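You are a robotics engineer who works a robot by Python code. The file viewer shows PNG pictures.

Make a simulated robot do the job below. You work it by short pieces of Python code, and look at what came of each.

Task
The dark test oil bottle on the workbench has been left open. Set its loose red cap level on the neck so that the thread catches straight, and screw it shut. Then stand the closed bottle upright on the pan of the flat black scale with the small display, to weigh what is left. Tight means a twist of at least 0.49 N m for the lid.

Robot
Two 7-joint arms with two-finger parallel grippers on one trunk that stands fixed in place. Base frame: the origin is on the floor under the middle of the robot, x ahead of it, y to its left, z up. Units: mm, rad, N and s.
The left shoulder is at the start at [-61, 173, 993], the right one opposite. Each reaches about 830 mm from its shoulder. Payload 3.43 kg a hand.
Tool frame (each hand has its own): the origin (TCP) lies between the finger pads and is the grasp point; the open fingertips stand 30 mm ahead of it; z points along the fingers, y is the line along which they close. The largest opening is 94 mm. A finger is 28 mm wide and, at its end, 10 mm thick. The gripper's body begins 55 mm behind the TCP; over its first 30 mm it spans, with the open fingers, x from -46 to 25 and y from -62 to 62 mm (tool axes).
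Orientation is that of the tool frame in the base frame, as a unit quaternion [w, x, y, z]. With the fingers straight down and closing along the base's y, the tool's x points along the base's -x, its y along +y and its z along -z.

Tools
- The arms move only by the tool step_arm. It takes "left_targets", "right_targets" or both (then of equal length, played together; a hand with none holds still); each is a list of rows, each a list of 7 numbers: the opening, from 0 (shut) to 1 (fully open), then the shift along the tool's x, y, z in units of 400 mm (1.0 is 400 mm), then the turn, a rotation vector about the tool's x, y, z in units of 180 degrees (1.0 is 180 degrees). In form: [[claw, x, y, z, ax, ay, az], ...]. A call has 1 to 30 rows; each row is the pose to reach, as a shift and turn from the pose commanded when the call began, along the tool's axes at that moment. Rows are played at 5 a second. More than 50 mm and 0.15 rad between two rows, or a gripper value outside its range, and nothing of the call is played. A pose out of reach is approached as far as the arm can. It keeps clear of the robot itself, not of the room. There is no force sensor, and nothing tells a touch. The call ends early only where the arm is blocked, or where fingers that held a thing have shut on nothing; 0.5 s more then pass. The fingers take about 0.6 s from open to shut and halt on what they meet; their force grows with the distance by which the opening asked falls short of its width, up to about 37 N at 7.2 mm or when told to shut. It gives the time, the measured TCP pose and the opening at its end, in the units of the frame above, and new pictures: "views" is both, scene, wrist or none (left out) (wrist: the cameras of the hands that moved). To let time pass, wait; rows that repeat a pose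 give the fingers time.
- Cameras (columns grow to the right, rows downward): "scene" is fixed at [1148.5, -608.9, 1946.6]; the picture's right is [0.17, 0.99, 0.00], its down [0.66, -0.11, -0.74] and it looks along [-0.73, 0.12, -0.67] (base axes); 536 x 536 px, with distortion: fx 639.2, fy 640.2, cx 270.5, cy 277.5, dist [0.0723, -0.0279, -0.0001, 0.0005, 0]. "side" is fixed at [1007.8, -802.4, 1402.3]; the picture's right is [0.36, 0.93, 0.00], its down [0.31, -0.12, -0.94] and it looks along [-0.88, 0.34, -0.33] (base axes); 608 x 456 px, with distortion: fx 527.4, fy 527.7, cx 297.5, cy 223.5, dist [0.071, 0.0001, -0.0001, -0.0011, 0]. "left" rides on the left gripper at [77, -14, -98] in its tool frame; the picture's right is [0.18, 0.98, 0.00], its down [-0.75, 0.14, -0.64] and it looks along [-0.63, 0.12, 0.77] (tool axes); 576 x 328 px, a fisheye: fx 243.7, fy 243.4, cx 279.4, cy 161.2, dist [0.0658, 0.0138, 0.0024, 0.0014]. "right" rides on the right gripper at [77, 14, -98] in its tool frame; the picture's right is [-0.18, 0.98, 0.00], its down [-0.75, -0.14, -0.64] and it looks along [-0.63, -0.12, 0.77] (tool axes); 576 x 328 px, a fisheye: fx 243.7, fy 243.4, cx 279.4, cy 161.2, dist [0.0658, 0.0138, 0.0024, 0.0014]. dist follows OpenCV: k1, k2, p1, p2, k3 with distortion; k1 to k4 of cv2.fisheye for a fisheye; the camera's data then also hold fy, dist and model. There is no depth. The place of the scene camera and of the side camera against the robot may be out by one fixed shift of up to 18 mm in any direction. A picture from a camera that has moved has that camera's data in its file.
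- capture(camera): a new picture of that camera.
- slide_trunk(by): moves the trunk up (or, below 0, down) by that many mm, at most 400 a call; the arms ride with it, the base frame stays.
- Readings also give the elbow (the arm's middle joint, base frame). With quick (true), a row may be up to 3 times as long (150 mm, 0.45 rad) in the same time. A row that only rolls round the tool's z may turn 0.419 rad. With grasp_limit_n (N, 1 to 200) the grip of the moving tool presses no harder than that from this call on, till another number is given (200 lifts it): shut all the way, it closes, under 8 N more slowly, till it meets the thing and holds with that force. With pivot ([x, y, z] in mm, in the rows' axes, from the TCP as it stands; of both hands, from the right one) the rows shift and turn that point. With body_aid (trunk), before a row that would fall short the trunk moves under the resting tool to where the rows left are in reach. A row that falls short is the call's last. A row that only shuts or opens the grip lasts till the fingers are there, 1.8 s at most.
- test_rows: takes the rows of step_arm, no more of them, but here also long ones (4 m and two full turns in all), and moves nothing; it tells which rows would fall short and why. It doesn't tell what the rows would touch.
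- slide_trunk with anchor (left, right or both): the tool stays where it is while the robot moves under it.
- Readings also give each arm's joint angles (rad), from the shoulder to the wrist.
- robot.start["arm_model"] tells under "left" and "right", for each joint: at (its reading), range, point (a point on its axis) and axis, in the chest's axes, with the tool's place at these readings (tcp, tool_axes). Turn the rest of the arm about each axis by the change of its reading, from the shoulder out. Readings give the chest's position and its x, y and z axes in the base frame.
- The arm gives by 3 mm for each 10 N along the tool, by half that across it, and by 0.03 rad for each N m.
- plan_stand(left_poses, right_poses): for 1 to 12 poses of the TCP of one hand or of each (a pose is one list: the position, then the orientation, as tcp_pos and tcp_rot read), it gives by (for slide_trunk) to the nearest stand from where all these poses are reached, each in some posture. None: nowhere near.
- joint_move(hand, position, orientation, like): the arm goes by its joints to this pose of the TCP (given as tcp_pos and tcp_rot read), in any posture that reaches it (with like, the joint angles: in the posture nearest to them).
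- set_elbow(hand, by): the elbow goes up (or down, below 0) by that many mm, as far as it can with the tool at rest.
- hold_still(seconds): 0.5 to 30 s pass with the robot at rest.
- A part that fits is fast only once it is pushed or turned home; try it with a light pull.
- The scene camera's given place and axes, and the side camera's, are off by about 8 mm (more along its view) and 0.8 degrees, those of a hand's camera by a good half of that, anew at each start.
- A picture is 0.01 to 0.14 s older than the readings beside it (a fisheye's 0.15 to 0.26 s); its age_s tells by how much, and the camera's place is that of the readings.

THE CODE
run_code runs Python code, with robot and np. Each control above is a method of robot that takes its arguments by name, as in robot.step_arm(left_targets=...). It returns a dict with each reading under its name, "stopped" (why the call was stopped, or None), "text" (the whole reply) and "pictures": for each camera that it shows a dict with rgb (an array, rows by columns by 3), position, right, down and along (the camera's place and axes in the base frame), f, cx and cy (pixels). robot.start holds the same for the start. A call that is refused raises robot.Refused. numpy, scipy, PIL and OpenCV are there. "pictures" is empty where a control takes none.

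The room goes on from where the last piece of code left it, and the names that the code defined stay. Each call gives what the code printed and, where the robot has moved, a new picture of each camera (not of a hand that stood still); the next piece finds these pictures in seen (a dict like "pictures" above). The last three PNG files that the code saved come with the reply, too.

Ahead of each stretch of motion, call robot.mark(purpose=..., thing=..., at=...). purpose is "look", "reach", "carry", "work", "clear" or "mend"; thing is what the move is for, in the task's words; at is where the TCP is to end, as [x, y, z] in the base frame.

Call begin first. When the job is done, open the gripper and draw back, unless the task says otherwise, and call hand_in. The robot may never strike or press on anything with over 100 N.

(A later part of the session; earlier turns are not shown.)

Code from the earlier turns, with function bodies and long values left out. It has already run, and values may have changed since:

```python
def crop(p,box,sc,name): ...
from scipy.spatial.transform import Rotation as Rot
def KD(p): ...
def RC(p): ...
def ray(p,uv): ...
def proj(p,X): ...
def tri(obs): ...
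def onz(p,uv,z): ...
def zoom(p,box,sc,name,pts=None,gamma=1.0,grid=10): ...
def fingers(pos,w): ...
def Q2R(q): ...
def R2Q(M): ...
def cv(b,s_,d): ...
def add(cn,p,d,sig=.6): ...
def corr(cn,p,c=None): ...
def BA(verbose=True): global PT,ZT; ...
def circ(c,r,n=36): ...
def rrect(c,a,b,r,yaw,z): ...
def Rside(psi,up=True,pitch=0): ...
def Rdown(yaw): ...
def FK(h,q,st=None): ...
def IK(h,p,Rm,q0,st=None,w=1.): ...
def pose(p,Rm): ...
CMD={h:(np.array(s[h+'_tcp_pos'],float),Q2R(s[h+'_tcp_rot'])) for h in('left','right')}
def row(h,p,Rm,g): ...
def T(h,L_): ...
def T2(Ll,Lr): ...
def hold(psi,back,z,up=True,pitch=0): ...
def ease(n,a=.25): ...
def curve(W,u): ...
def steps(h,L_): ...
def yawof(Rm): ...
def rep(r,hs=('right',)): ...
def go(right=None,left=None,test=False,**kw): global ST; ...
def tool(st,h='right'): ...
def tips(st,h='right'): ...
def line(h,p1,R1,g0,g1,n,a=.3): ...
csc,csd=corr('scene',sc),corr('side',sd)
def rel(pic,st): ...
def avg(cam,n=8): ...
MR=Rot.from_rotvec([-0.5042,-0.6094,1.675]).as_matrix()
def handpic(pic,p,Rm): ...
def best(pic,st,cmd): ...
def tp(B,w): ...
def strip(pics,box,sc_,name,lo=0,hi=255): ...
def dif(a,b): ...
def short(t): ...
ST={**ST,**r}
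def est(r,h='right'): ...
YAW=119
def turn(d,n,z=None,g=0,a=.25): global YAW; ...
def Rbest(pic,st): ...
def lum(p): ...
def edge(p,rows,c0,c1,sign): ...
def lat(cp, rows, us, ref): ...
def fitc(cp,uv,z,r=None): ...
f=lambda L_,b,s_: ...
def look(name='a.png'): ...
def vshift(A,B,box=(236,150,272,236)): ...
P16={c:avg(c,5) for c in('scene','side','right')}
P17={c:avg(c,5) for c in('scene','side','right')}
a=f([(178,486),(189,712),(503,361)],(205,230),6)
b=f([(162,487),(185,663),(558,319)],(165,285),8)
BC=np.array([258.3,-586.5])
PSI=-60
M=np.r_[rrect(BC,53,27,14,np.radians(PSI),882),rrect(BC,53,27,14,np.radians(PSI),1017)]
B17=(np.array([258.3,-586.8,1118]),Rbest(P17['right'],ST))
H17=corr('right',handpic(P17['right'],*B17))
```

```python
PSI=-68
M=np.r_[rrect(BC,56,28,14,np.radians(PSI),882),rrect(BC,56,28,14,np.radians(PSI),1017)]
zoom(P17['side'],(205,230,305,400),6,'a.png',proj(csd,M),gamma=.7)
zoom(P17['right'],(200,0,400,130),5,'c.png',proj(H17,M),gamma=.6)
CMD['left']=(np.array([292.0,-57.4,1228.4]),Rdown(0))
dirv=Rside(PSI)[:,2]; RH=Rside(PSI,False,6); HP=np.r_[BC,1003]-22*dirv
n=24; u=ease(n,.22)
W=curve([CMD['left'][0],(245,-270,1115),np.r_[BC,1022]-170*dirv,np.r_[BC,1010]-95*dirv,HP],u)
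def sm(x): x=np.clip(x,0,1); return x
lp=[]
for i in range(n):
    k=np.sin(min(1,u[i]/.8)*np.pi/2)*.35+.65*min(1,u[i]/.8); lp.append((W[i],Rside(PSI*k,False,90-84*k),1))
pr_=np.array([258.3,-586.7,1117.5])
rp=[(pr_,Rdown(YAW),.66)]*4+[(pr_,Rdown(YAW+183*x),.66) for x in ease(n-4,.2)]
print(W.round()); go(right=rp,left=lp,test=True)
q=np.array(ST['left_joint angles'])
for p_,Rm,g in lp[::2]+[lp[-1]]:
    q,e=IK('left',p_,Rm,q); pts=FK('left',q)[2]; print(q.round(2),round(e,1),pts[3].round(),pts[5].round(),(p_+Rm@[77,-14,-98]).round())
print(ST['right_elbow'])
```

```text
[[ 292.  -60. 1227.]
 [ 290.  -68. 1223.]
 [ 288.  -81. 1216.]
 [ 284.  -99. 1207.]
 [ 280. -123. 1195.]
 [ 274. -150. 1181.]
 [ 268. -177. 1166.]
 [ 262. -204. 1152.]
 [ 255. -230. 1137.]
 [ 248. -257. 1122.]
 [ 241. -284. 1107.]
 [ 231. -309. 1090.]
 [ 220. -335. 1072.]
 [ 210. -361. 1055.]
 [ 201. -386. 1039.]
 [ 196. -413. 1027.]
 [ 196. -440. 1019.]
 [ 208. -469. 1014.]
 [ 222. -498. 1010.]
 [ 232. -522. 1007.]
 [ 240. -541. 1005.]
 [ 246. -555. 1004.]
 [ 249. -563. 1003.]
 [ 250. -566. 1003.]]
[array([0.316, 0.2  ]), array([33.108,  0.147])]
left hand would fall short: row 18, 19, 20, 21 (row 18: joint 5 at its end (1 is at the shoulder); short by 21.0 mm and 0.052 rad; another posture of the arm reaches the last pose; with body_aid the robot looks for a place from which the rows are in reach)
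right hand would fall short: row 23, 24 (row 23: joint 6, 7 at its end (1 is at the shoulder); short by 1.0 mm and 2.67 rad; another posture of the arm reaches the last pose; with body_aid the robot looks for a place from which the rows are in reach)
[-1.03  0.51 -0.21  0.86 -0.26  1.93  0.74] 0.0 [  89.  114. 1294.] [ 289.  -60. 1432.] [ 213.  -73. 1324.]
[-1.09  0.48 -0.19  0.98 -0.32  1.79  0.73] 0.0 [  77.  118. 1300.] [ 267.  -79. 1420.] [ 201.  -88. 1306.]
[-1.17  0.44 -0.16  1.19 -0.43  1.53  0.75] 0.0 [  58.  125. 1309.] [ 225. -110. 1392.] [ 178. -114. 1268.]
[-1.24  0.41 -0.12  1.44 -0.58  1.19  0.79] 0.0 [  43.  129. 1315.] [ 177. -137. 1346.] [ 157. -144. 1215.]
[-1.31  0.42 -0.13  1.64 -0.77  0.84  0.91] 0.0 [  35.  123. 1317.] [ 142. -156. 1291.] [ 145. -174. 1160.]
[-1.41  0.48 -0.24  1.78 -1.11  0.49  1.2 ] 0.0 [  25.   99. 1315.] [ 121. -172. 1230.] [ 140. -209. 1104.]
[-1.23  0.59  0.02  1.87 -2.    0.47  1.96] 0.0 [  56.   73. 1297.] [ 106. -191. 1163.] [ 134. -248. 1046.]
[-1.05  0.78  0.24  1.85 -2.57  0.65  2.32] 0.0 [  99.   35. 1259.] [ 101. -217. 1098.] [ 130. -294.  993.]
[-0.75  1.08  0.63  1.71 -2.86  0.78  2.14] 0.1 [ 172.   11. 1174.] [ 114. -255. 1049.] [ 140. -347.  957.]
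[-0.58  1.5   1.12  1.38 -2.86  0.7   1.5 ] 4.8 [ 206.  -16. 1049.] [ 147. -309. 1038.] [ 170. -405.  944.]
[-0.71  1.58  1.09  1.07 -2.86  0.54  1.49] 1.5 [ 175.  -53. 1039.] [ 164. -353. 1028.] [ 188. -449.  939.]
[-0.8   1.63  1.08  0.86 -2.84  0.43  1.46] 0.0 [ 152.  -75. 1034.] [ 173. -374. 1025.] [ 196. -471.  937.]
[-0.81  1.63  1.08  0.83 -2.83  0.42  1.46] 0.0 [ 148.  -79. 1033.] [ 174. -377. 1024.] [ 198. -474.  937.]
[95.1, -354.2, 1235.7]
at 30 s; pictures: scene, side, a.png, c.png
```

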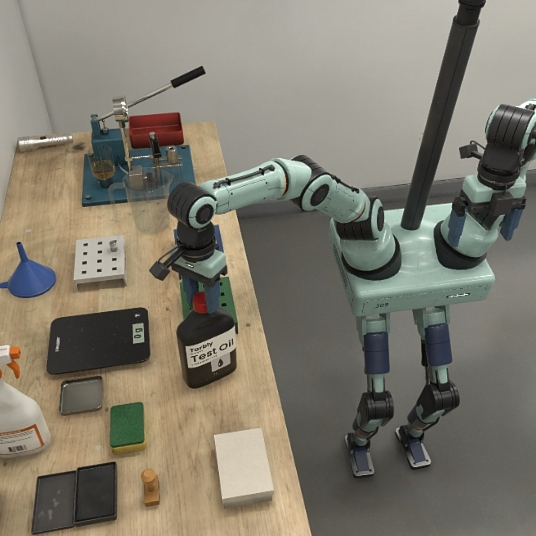

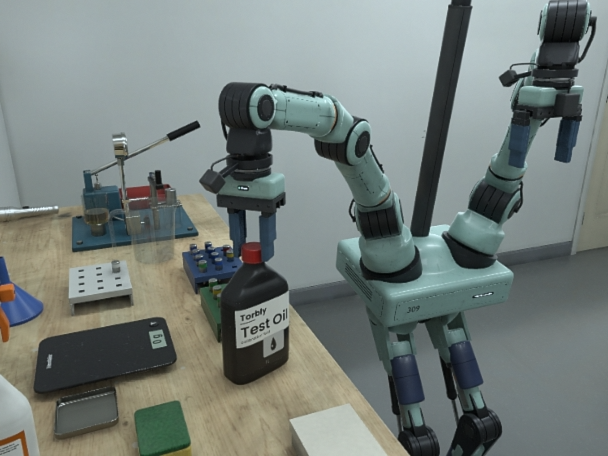

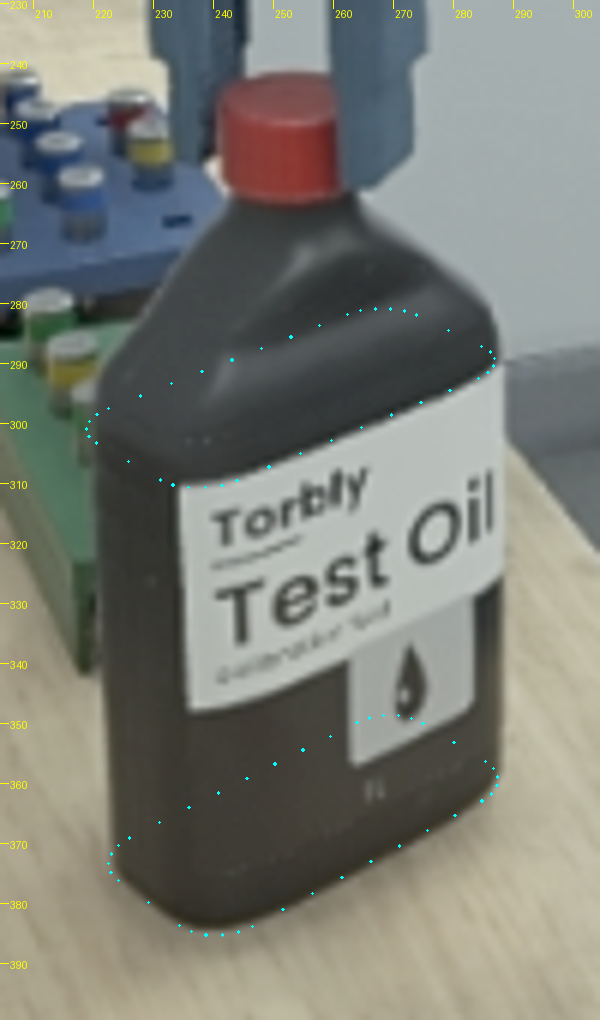

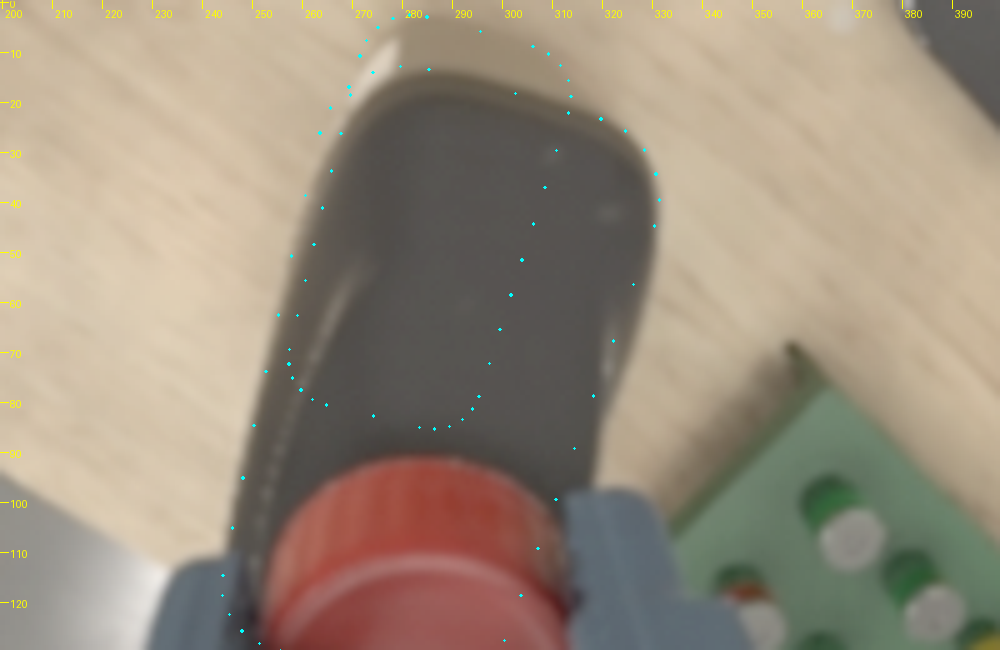

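```python
def lpath(pitch,n=22,kp=.92,ky=.75):
    u=ease(n,.22); HP=np.r_[BC,1000]-22*dirv; zt=Rside(PSI,False,pitch)[:,2]
    W=curve([CMD['left'][0],(250,-290,1130),HP-150*zt+[6,2,0],HP-75*zt,HP],u)
    return [(W[i],Rside(PSI*min(1,u[i]/ky),False,90-(90-pitch)*min(1,u[i]/kp)),1) for i in range(n)]
n=22
rp=[(pr_,Rdown(YAW),.66)]*3+[(pr_,Rdown(YAW+175*x),.66) for x in ease(n-3,.2)]
for pitch in(12,18,24):
    lp=lpath(pitch); go(right=rp,left=lp,test=True)
    q=np.array(ST['left_joint angles']); Q=[]
    for p_,Rm,g in lp:
        q,e=IK('left',p_,Rm,q); Q.append(q)
    print(np.array(Q)[::3].round(2),FK('left',q)[2][3].round())
```

```text
[array([0.316, 0.201]), array([35.849,  0.126])]
every row is in reach
[[-1.03  0.52 -0.2   0.85 -0.26  1.93  0.74]
 [-1.12  0.53 -0.17  0.96 -0.33  1.75  0.71]
 [-1.23  0.55 -0.12  1.18 -0.46  1.36  0.69]
 [-1.28  0.6  -0.09  1.4  -0.61  0.89  0.7 ]
 [-1.41  0.71 -0.24  1.6  -0.86  0.31  0.89]
 [-1.62  1.04 -0.64  1.52 -0.67 -0.28  0.88]
 [-1.53  1.39 -0.73  1.07 -0.42 -0.34  0.86]
 [-1.4   1.48 -0.61  0.79 -0.56 -0.19  0.9 ]] [  35. -123. 1107.]
[array([0.316, 0.201]), array([34.746,  0.122])]
every row is in reach
[[-1.03  0.52 -0.2   0.85 -0.26  1.93  0.74]
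 [-1.11  0.53 -0.17  0.96 -0.33  1.76  0.71]
 [-1.21  0.56 -0.12  1.16 -0.44  1.39  0.67]
 [-1.27  0.61 -0.08  1.34 -0.57  0.96  0.65]
 [-1.32  0.71 -0.11  1.5  -0.74  0.47  0.72]
 [-1.41  0.95 -0.3   1.41 -0.79 -0.01  0.78]
 [-1.39  1.3  -0.44  1.   -0.66 -0.13  0.8 ]
 [-1.23  1.42 -0.13  0.7  -0.79  0.06  0.67]] [  72. -108. 1109.]
[array([0.316, 0.201]), array([34.302,  0.118])]
every row is in reach
[[-1.03  0.52 -0.2   0.85 -0.26  1.93  0.74]
 [-1.1   0.53 -0.17  0.96 -0.32  1.76  0.71]
 [-1.2   0.57 -0.11  1.14 -0.43  1.41  0.66]
 [-1.25  0.64 -0.06  1.28 -0.53  1.03  0.61]
 [-1.28  0.74 -0.03  1.38 -0.64  0.62  0.59]
 [-1.26  0.95 -0.03  1.28 -0.72  0.25  0.55]
 [-1.24  1.27 -0.08  0.89 -0.73  0.13  0.57]
 [-1.16  1.47  0.14  0.53 -0.7   0.3   0.33]] [  82. -109. 1091.]
at 30 s; pictures: scene, side
```

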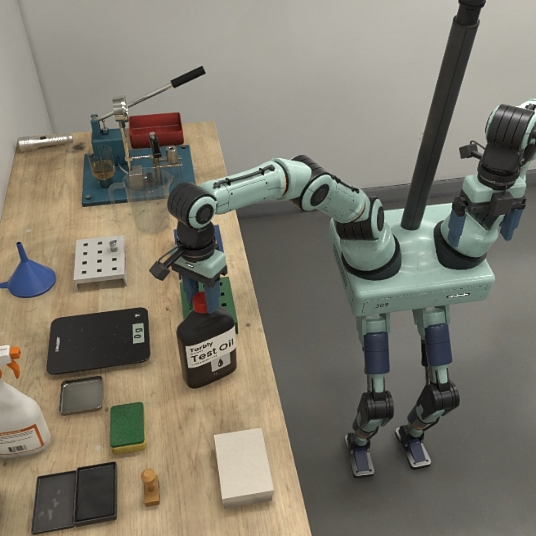

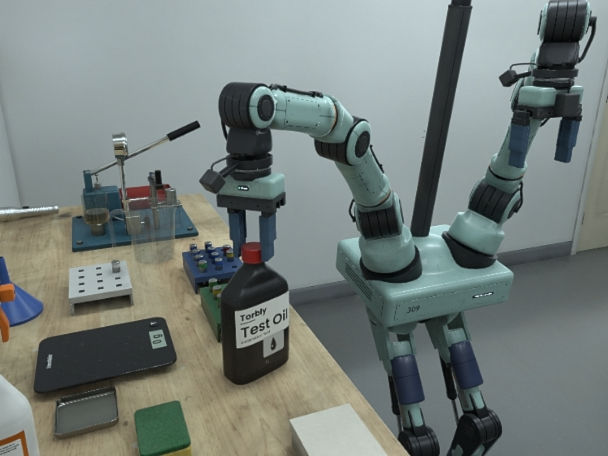

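```python
def lpath(pitch,mid,n=22,kp=.92,ky=.75):
    u=ease(n,.22); HP=np.r_[BC,1000]-22*dirv; zt=Rside(PSI,False,pitch)[:,2]
    W=curve([CMD['left'][0],mid,HP-150*zt+[18,7,-6],HP-75*zt+[2,1,-2],HP],u)
    return [(W[i],Rside(PSI*min(1,u[i]/ky),False,90-(90-pitch)*min(1,u[i]/kp)),1) for i in range(n)]
def chain(h,q):
    p,_,pts=FK(h,q); K=[pts[1],pts[3],pts[5],p]; return np.vstack([np.linspace(K[i],K[i+1],15) for i in range(3)])
cr=chain('right',ST['right_joint angles'])
lp=lpath(15,(255,-275,1090))
q=np.array(ST['left_joint angles']); D=[]
for p_,Rm,g in lp:
    q,e=IK('left',p_,Rm,q); D.append(np.linalg.norm(chain('left',q)[:,None]-cr[None],axis=2).min())
print(np.round(D))
if go(right=rp,left=lp,test=True) and min(D)>115:
    robot.mark(purpose='reach',thing='test oil bottle',at=list(map(float,lp[-1][0])))
    r=go(right=rp,left=lp); YAW+=175; est(r); est(r,'left')
```

```text
[341. 337. 325. 308. 285. 258. 232. 207. 183. 163. 144. 126. 112. 104. 105.  97.  85.  76.  77.  86.  94.  98.]
[array([0.316, 0.201]), array([34.425,  0.124])]
every row is in reach
at 30 s; pictures: scene, side
```

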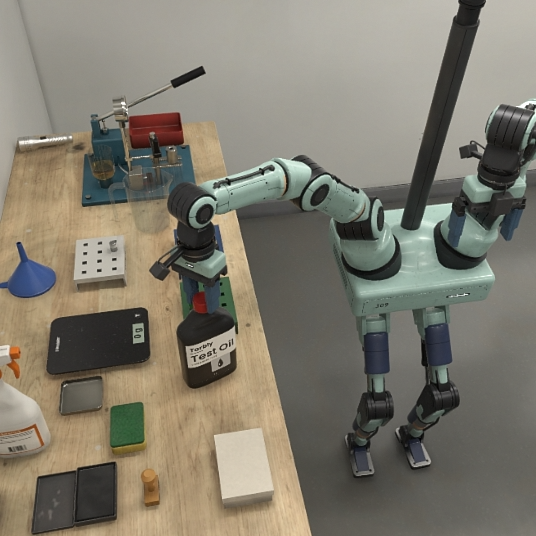

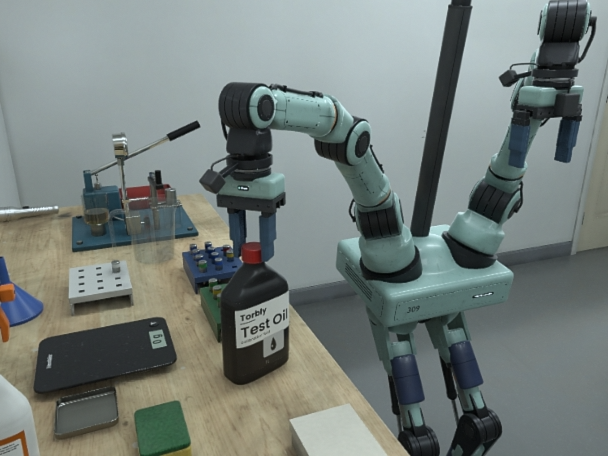

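```python
lp=lpath(12,(255,-275,1090))
D=[np.linalg.norm(np.linspace(p_-205*Rm[:,2],p_-55*Rm[:,2],8)[:,None]-cr[None,:40],axis=2).min() for p_,Rm,g in lp]; print(np.round(D))
print(min((p_+Rm@[100,0,-110])[2] for p_,Rm,g in lp))
if go(right=rp,left=lp,test=True) and go(left=lp,test=True) and min(D)>120:
    robot.mark(purpose='reach',thing='test oil bottle',at=list(map(float,lp[-1][0])))
    r=go(right=rp,left=lp); YAW+=175; est(r); est(r,'left'); print(r['left_elbow'],r['right_elbow'])
```

```text
[353. 344. 329. 309. 284. 257. 231. 205. 182. 162. 143. 126. 113. 106. 110. 117. 132. 154. 172. 183. 191. 194.]
925.0555259165731
[array([0.316, 0.201]), array([34.726,  0.126])]
every row is in reach
[array([34.726,  0.126])]
every row is in reach
at 30 s; pictures: scene, side
```

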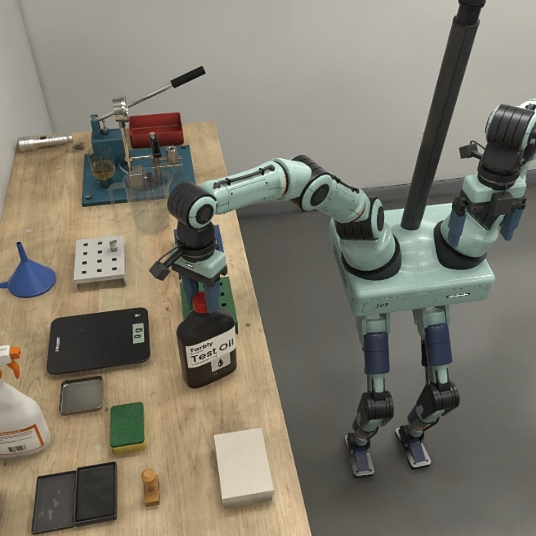

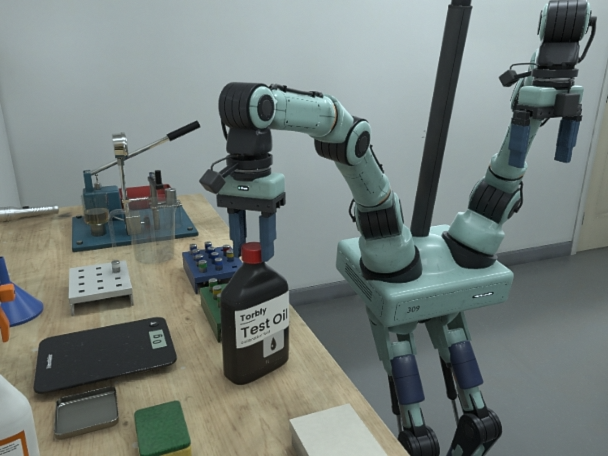

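```python
def lpath(pitch,mid,off,n=22,kp=.92,ky=.75):
    u=ease(n,.22); HP=np.r_[BC,1000]-22*dirv; zt=Rside(PSI,False,pitch)[:,2]
    W=curve([CMD['left'][0],mid,HP-150*zt+[off,off*.4,-10],HP-75*zt+[3,1,-3],HP],u)
    return [(W[i],Rside(PSI*min(1,u[i]/ky),False,90-(90-pitch)*min(1,u[i]/kp)),1) for i in range(n)]
for args in[(12,(275,-275,1070),25,22,.92,.6),(12,(290,-275,1060),30,22,.92,.6),(15,(290,-275,1060),30,22,.95,.6),(18,(290,-275,1060),30,22,.95,.6)]:
    lp=lpath(*args)
    D=[np.linalg.norm(np.linspace(p_-205*Rm[:,2],p_-55*Rm[:,2],8)[:,None]-cr[None,:40],axis=2).min() for p_,Rm,g in lp]; print(args,min(D),min((p_+Rm@[100,0,-110])[2] for p_,Rm,g in lp))
    go(right=rp,left=lp,test=True)
```

```text
(12, (275, -275, 1070), 25, 22, 0.92, 0.6) 123.71520519164092 925.0555259165728
[array([0.316, 0.201]), array([35.926,  0.144])]
every row is in reach
(12, (290, -275, 1060), 30, 22, 0.92, 0.6) 127.54022762526556 925.055525916573
[array([0.316, 0.201]), array([37.217,  0.144])]
every row is in reach
(15, (290, -275, 1060), 30, 22, 0.95, 0.6) 119.34699064215326 931.8775123323704
[array([0.316, 0.201]), array([37.062,  0.14 ])]
every row is in reach
(18, (290, -275, 1060), 30, 22, 0.95, 0.6) 114.20983706082941 938.8862177517289
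[array([0.316, 0.201]), array([36.996,  0.139])]
every row is in reach
at 30 s; pictures: scene, side
```

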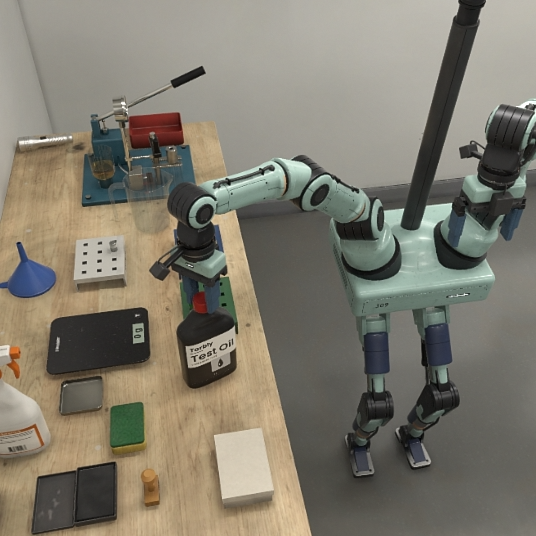

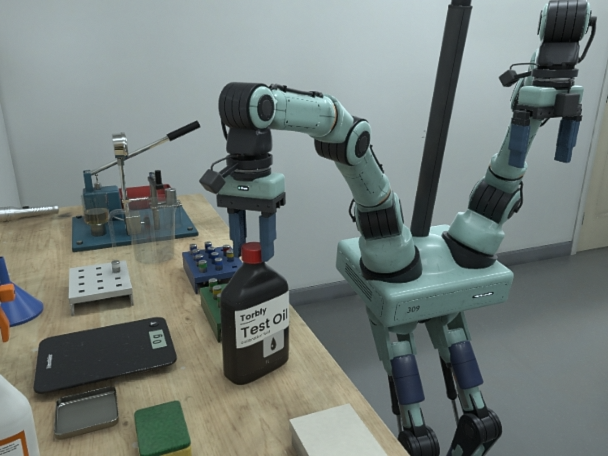

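```python
lp=lpath(12,(290,-275,1060),30,22,.92,.6); LP_IN=lp
robot.mark(purpose='reach',thing='test oil bottle',at=list(map(float,lp[-1][0])))
r=go(right=rp,left=lp); YAW+=175; est(r); est(r,'left'); print(r['left_elbow'],r['right_elbow'])
```

```text
right pos [ 258.9 -585.3 1117.1] err [ 0.6  1.4 -0.4] roterr(base) [0.0008 0.0018 0.0017] w 62.3 q [0.668, 0.346, -0.218, 0.688, -0.045, 1.761, -0.066]
left pos [ 250.6 -564.8 1001.6] err [0.5 1.3 1.6] roterr(base) [ 0.0018 -0.0003 -0.0027] w 93.8 q [-1.306, 1.429, -0.349, 0.782, -0.281, -0.147, 0.363]
t 35.3 stopped None chest [-84.6, 0.2, 1012.5]
est [[260.1, -586.1, 1116.5], [258.9, -585.3, 1117.1], [259.1, -586.5, 1117.5]] mean err [ 1.1  0.7 -0.5]
est [[251.9, -565.1, 1000.5], [250.6, -564.8, 1001.6]] mean err [1.2 1.2 1. ]
[54.6, -112.6, 1109.3] [84.8, -362.0, 1233.0]
at 35 s; pictures: scene, right, left, side
```

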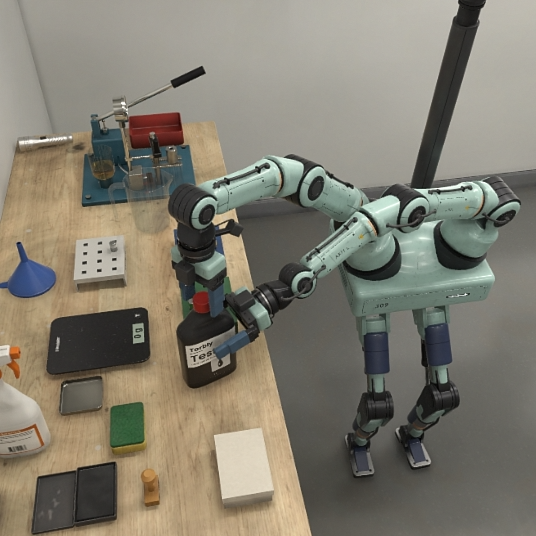

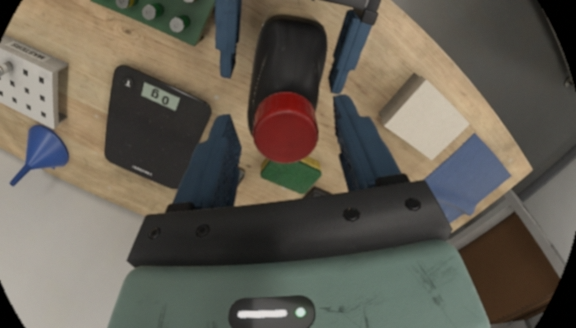

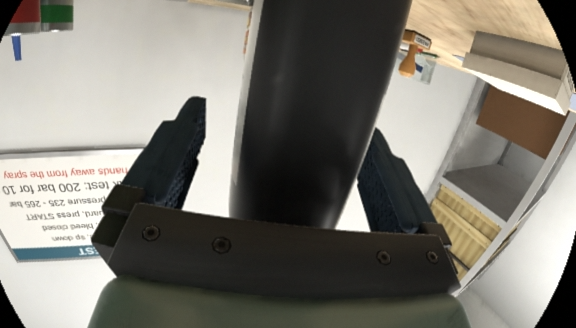

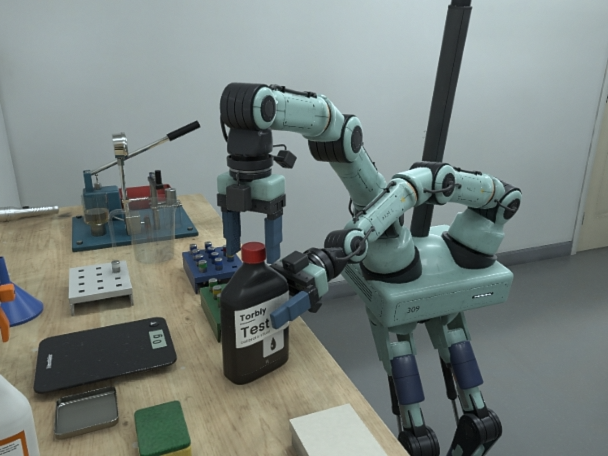

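```python
P18={c:avg(c,5) for c in('scene','side','right','left')}; S18=dict(ST)
B18=(np.array([259.3,-586.0,1117.1]),Rbest(P18['right'],ST)); H18=corr('right',handpic(P18['right'],*B18))
BL=(np.array([251.2,-565,1001.]),tool(ST,'left')[1])
M=np.r_[rrect(BC,56,28,14,np.radians(PSI),1017),tp(BL,94),circ([*BC,1104],18.2)]
zoom(P18['right'],(200,0,390,170),6,'a.png',proj(H18,M),gamma=.6)
M=np.r_[rrect(BC,56,28,14,np.radians(PSI),1017),rrect(BC,56,28,14,np.radians(PSI),960),tp(BL,94)]
zoom(P18['left'],(130,0,450,240),4,'b.png',proj(corr('left',P18['left']),M),gamma=.6)
```

```text
at 35 s; pictures: a.png, b.png
```

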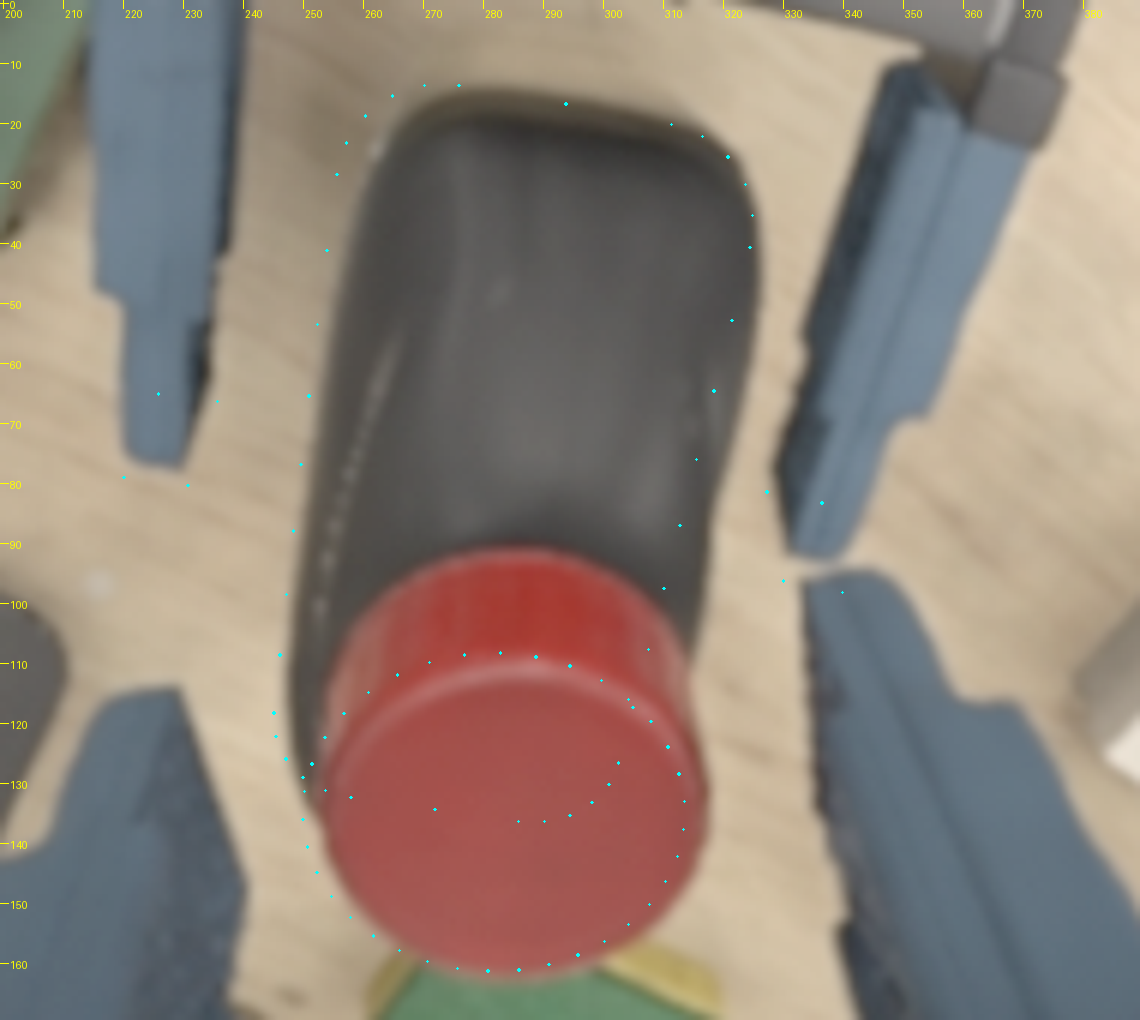

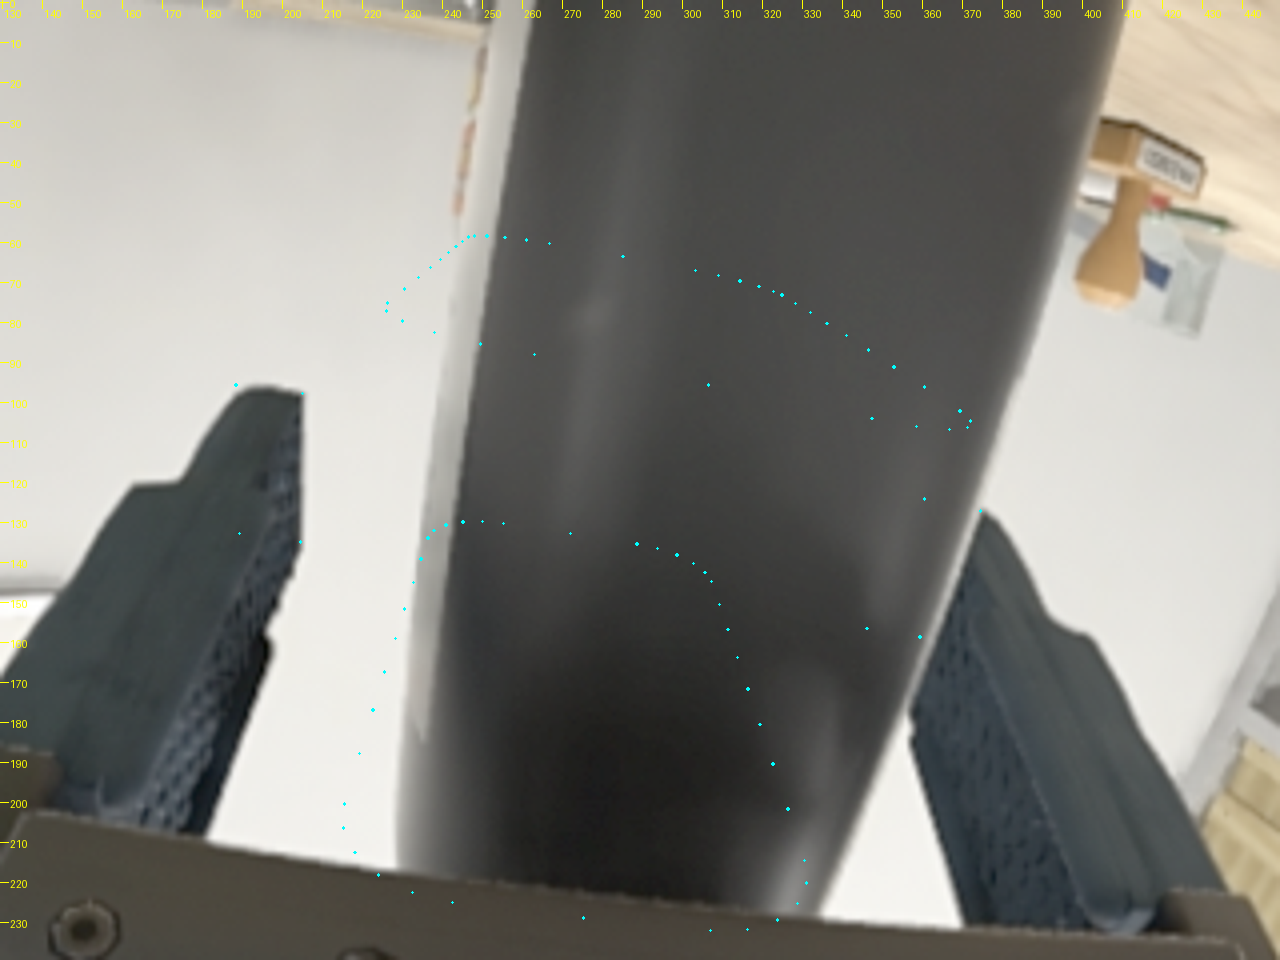

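```python
pl=CMD['left'][0]+1.3*np.array([.927,.375,0]); Rl=CMD['left'][1]
pr_=np.array([258.9,-586.2,1116.8])
r=go(left=[(pl,Rl,.75),(pl,Rl,0),(pl,Rl,0)],right=[(pr_,Rdown(YAW),.66),(pr_,Rdown(YAW),.52),(pr_,Rdown(YAW),0)]); est(r); est(r,'left')
def lag():
    o=[]
    for h in('right','left'):
        o.append([round(Rot.from_matrix(M_@CMD[h][1].T).as_rotvec()[2],4) for M_ in(tool(ST,h)[1],FK(h,ST[h+'_joint angles'])[1])])
    pic=robot.capture(camera='right')['pictures']['right']; o[0].append(round(Rot.from_matrix(RC(pic)@MR.T@CMD['right'][1].T).as_rotvec()[2],4))
    print('yaw lag right',np.array(o[0]),'left',np.array(o[1]))
lag()
P19={c:avg(c,6) for c in('side','right','left')}; S19=dict(ST)
```

```text
right pos [ 259.5 -587.4 1117.4] err [ 0.6 -1.2  0.6] roterr(base) [0.0008 0.0018 0.0017] w 38.5 q [0.665, 0.344, -0.218, 0.693, -0.047, 1.756, -0.065]
left pos [ 251.1 -565.4 1000.5] err [-0.2  0.2  0.5] roterr(base) [-0.0018  0.0022 -0.0035] w 60.9 q [-1.302, 1.431, -0.344, 0.778, -0.284, -0.145, 0.361]
t 36.6 stopped None chest [-84.8, 0.3, 1012.5]
est [[260.6, -585.7, 1116.4], [259.5, -587.4, 1117.4], [259.7, -587.7, 1117.2]] mean err [ 1.  -0.7  0.2]
est [[252.6, -565.0, 999.7], [251.1, -565.4, 1000.5]] mean err [0.6 0.4 0.1]
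yaw lag right [0.0017 0.004  0.0005] left [-0.0035 -0.0029]
at 37 s; pictures: scene, right, left, side
```

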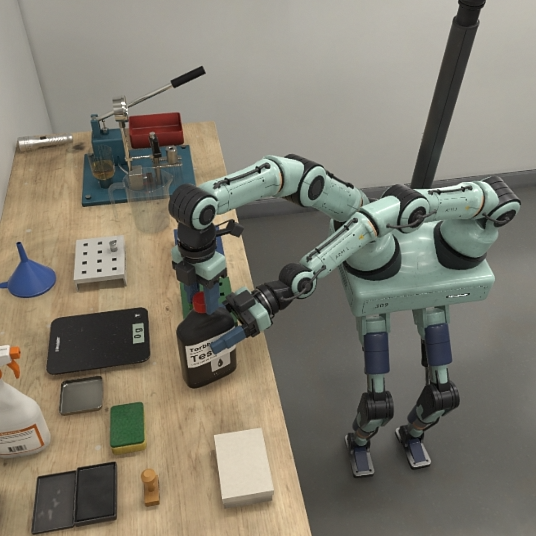

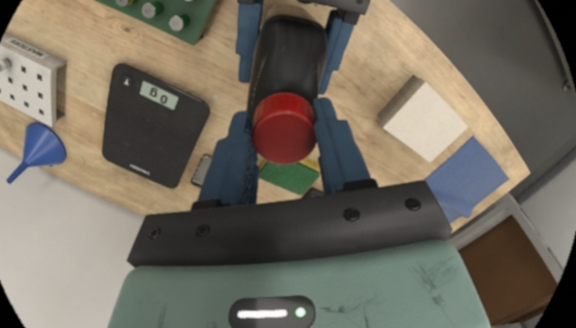

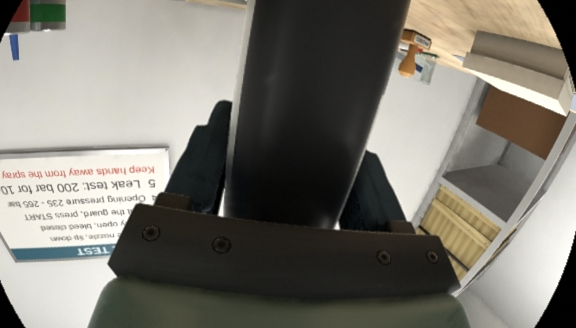

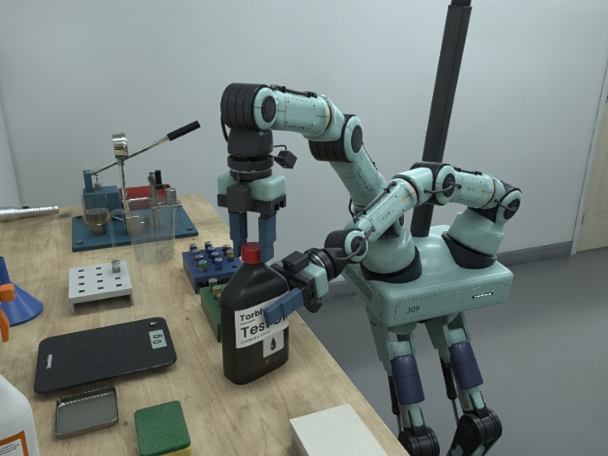

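```python
robot.mark(purpose='work',thing='red cap',at=list(map(float,pr_)))
r=turn(25,6); lag()
P20={c:avg(c,6) for c in('side','right','left')}
strip([P19['right'],P20['right']],(240,80,330,170),7,'a.png',0,170)
strip([dif(P20['side'],P19['side'])],(205,205,330,400),5,'b.png')
```

```text
right pos [ 258.2 -585.4 1117.3] err [-0.7  0.8  0.5] roterr(base) [0.     0.     0.0299] w 38.5 q [0.639, 0.342, -0.272, 0.702, -0.019, 1.752, 0.332]
t 38.2 stopped None chest [-84.7, 0.3, 1012.5]
est [[259.6, -585.6, 1115.8], [258.2, -585.4, 1117.3], [259.0, -586.3, 1117.3]] mean err [0.  0.4 0. ]
yaw -73
yaw lag right [0.0299 0.0309 0.0303] left [-0.0249 -0.0238]
at 38 s; pictures: scene, right, side, a.png, b.png
```

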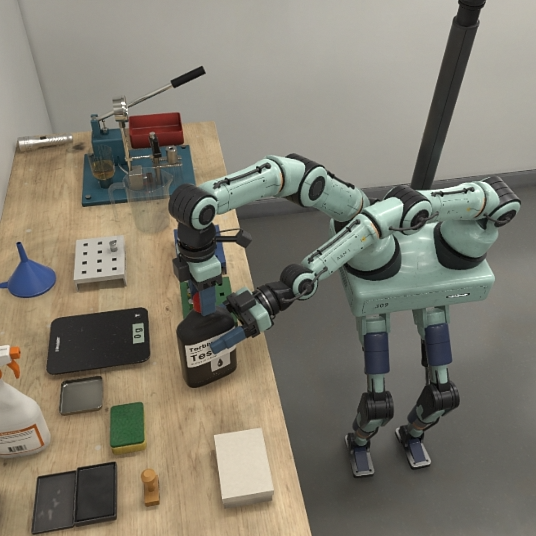

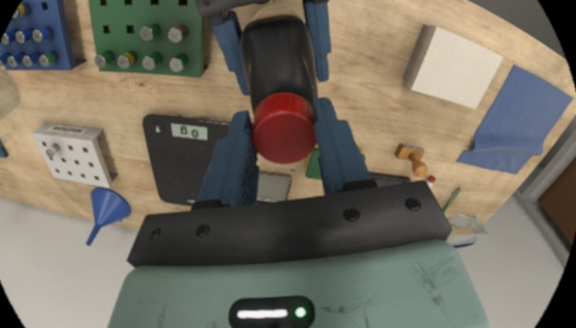

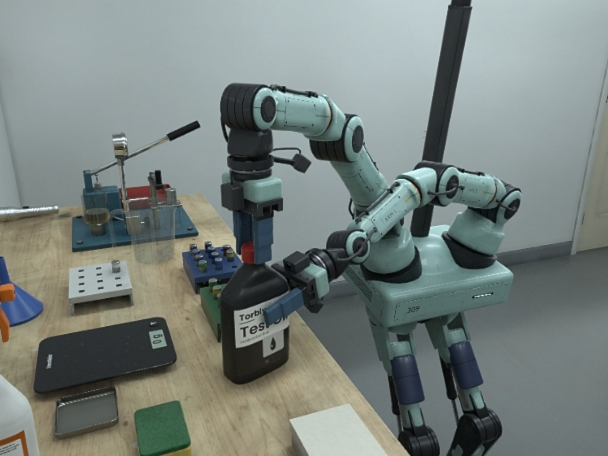

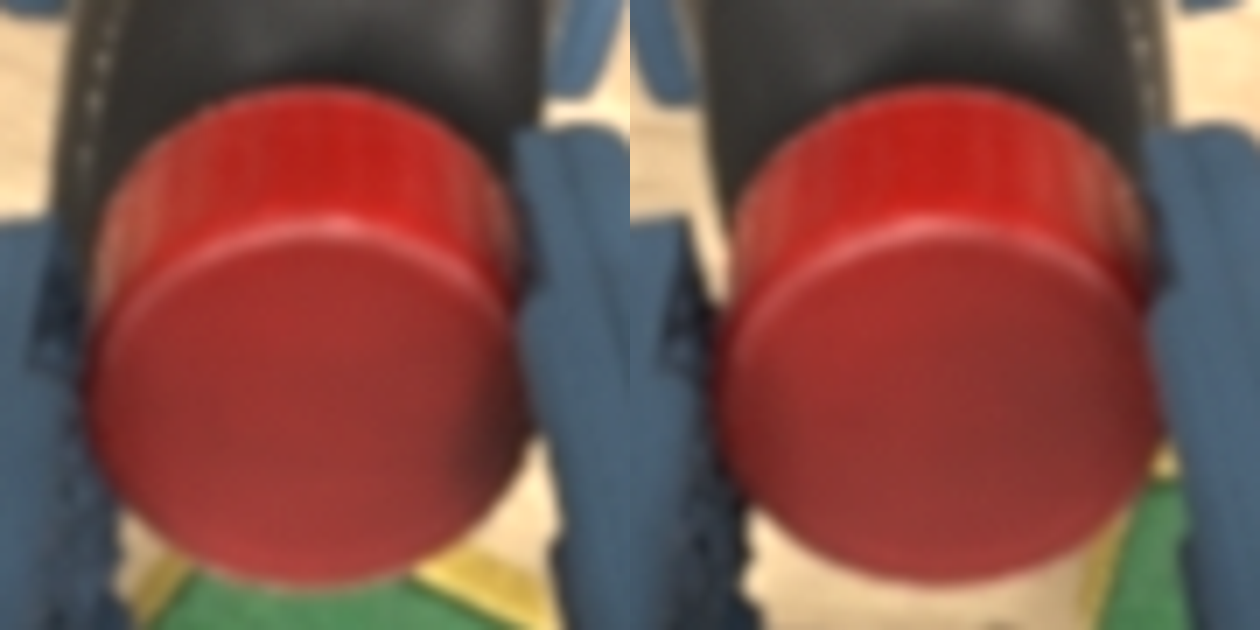

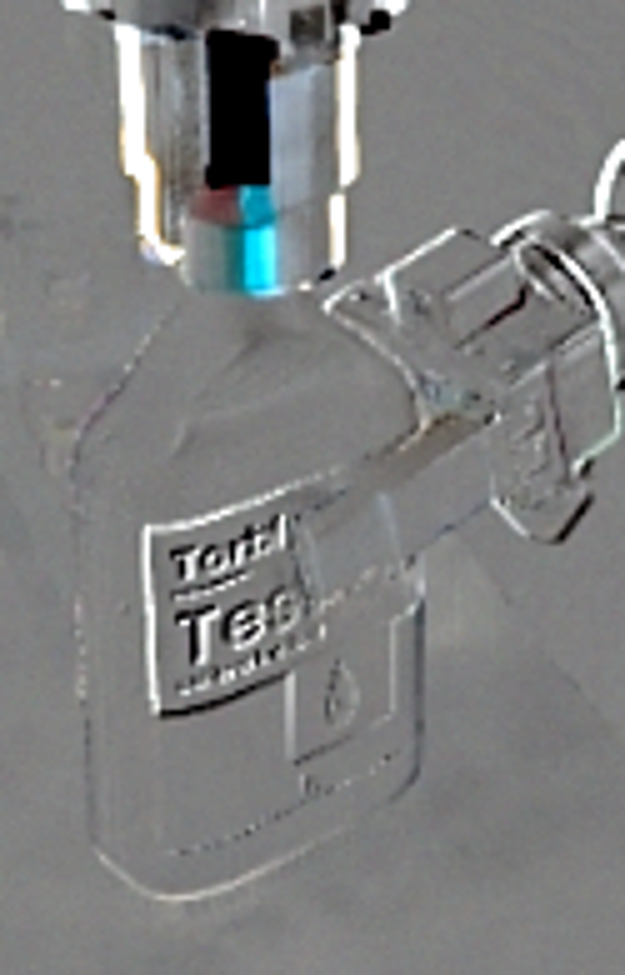

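```python
print('scale',[onz(csc,u_,898) for u_ in f([(55,250),(540,180),(552,455),(30,528)],(40,270),5)])
p0,R0=CMD['left']; n=14; u=ease(n,.25)
W=curve([p0,p0-80*R0[:,2]+[3,1,0],p0-155*R0[:,2]+[32,13,-8],(325,-215,1045)],u)
out=[(p0,R0,0),(p0,R0,1)]+[(W[i],Rside(PSI+13*max(0,(u[i]-.3)/.7),False,12+18*max(0,(u[i]-.3)/.7)),1) for i in range(n)]
ro=[(pr_,Rdown(YAW),1)]*len(out)
cr=chain('right',ST['right_joint angles'])
print(min(np.linalg.norm(np.linspace(p_-205*Rm[:,2],p_-55*Rm[:,2],8)[:,None]-cr[None,:40],axis=2).min() for p_,Rm,g in out))
if go(right=ro,left=out,test=True):
    robot.mark(purpose='clear',thing='test oil bottle',at=[325,-215,1045])
    r=go(right=ro,left=out); est(r)
```

```text
scale [array([  54.1, -929.2,  898. ]), array([  47.8, -709.3,  898. ]), array([ 219.3, -709.9,  898. ]), array([ 219.7, -927. ,  898. ])]
141.80938211768242
[array([0, 0]), array([37.279,  0.053])]
every row is in reach
right pos [ 258.6 -585.2 1117.4] err [-0.3  1.   0.6] roterr(base) [ 0.0028  0.0004 -0.0013] w 93.9 q [0.637, 0.344, -0.276, 0.696, -0.016, 1.754, 0.365]
left pos [ 324.6 -214.5 1046.7] err [-0.4  0.5  1.7] roterr(base) [ 0.0007 -0.0027 -0.0041] w 93.9 q [-1.187, 0.442, -0.417, 2.0, -0.469, -0.157, 0.223]
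t 42.3 stopped None chest [-84.8, 0.3, 1012.2]
est [[260.1, -585.8, 1116.3], [258.6, -585.2, 1117.4], [259.6, -584.6, 1118.4]] mean err [0.5 1.  0.6]
at 42 s; pictures: scene, right, left, side
```

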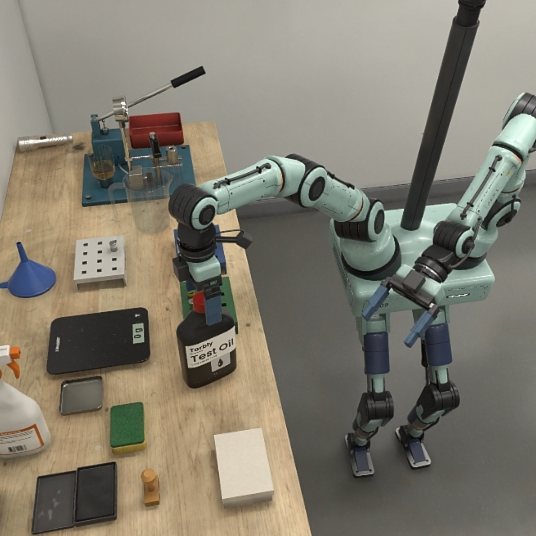

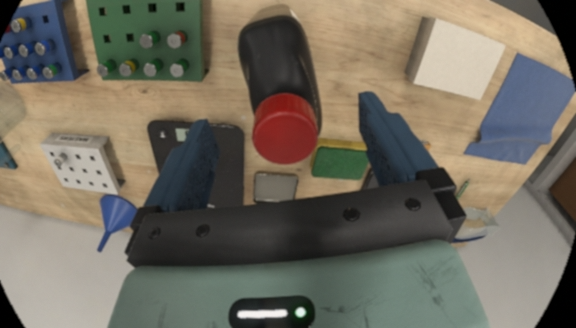

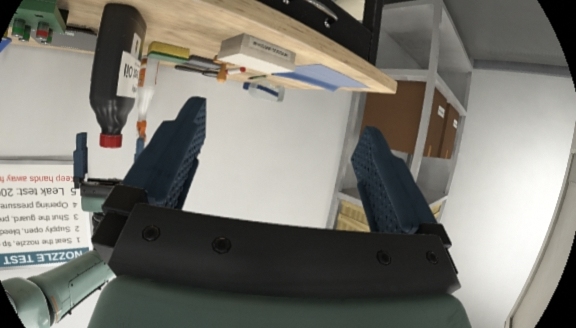

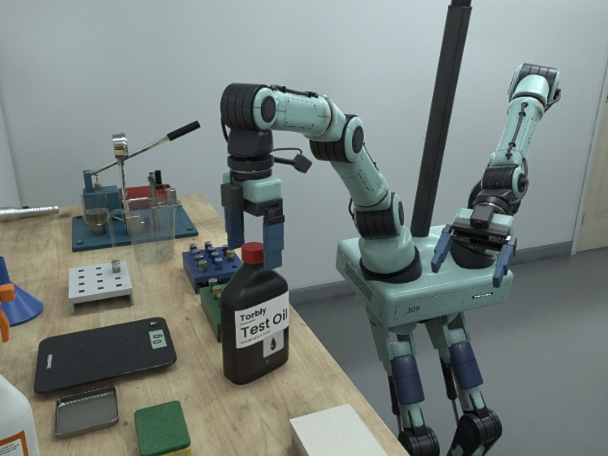

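```python
P21={c:avg(c,5) for c in('side','right','left')}
B21=(np.array([259.2,-585.7,1117.1]),Rbest(P21['right'],ST)); H21=corr('right',handpic(P21['right'],*B21))
BC=np.array([260.2,-585.5]); PSI=-69; dirv=Rside(PSI)[:,2]
M=np.r_[rrect(BC,56,28,14,np.radians(PSI),1017),circ([*BC,1104],18.2)]
SC=np.array([135,-822.]); M=np.r_[M,rrect(SC,56,30,14,np.radians(-72),898),[PT[k] for k in('d1','d2','d3','d4','T')]]
zoom(P21['right'],(135,0,345,215),5,'a.png',proj(H21,M),gamma=.6)
zoom(P21['left'],(70,0,170,160),6,'b.png',gamma=.7)
n=14; u=ease(n,.25); PIT=24
Wp=curve([(0,0,1116.8),(-28,0,1070),(-34,0,1030),(-17,0,1000)],u)
lat0=(pr_[:2]-BC)
sw=[(np.r_[BC+lat0*(1-min(1,3*u[i])),Wp[i,2]]+Wp[i,0]*dirv,Rside(YAW+(PSI-YAW)*min(1,3*u[i]),False,90-(90-PIT)*u[i]),1) for i in range(n)]
prof=np.vstack([np.linspace((-56,882),(-56,1045),40),np.linspace((-56,1045),(-19,1083),20),np.linspace((-19,1083),(-19,1104),10),np.linspace((-19,1104),(19,1104),10)])
PX=np.c_[BC+prof[:,:1]*dirv[:2],prof[:,1]]
def clr(p_,Rm):
    t=(PX-p_)@Rm; dx=np.maximum(np.maximum(-46-t[:,0],t[:,0]-30),0); dz=np.maximum(t[:,2]+55,0); return round(np.hypot(dx,dz).min()),round(np.hypot(t[:,0]-77,t[:,2]+98).min())
print([clr(p_,Rm) for p_,Rm,g in sw])
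GP,GR=sw[-1][:2]; RS=Rside(-72,False,PIT); SP=np.r_[SC,1000+17]-17*Rside(-72)[:,2]
go(right=sw+[(GP+[0,0,40],GR,0),(np.array([235,-670,1045.]),GR,0),(SP+[0,0,25],RS,0),(SP,RS,0),(SP-120*RS[:,2],RS,1)],test=True)
print(ST['left_elbow'],FK('left',ST['left_joint angles'])[2][5],[ (p_-205*Rm[:,2]).round() for p_,Rm,g in sw[-5:]])
```

```text
[(66, 124), (61, 122), (54, 119), (45, 118), (37, 119), (30, 116), (24, 108), (20, 103), (22, 102), (24, 102), (15, 96), (7, 89), (3, 84), (1, 82)]
[array([171.865,   0.112])]
every row is in reach
[63.1, 126.0, 1307.0] [ 223.87408551  -69.04817875 1147.61983044] [array([ 191., -404., 1150.]), array([ 188., -397., 1122.]), array([ 187., -395., 1101.]), array([ 187., -395., 1088.]), array([ 187., -395., 1083.])]
at 42 s; pictures: scene, side, a.png, b.png
```

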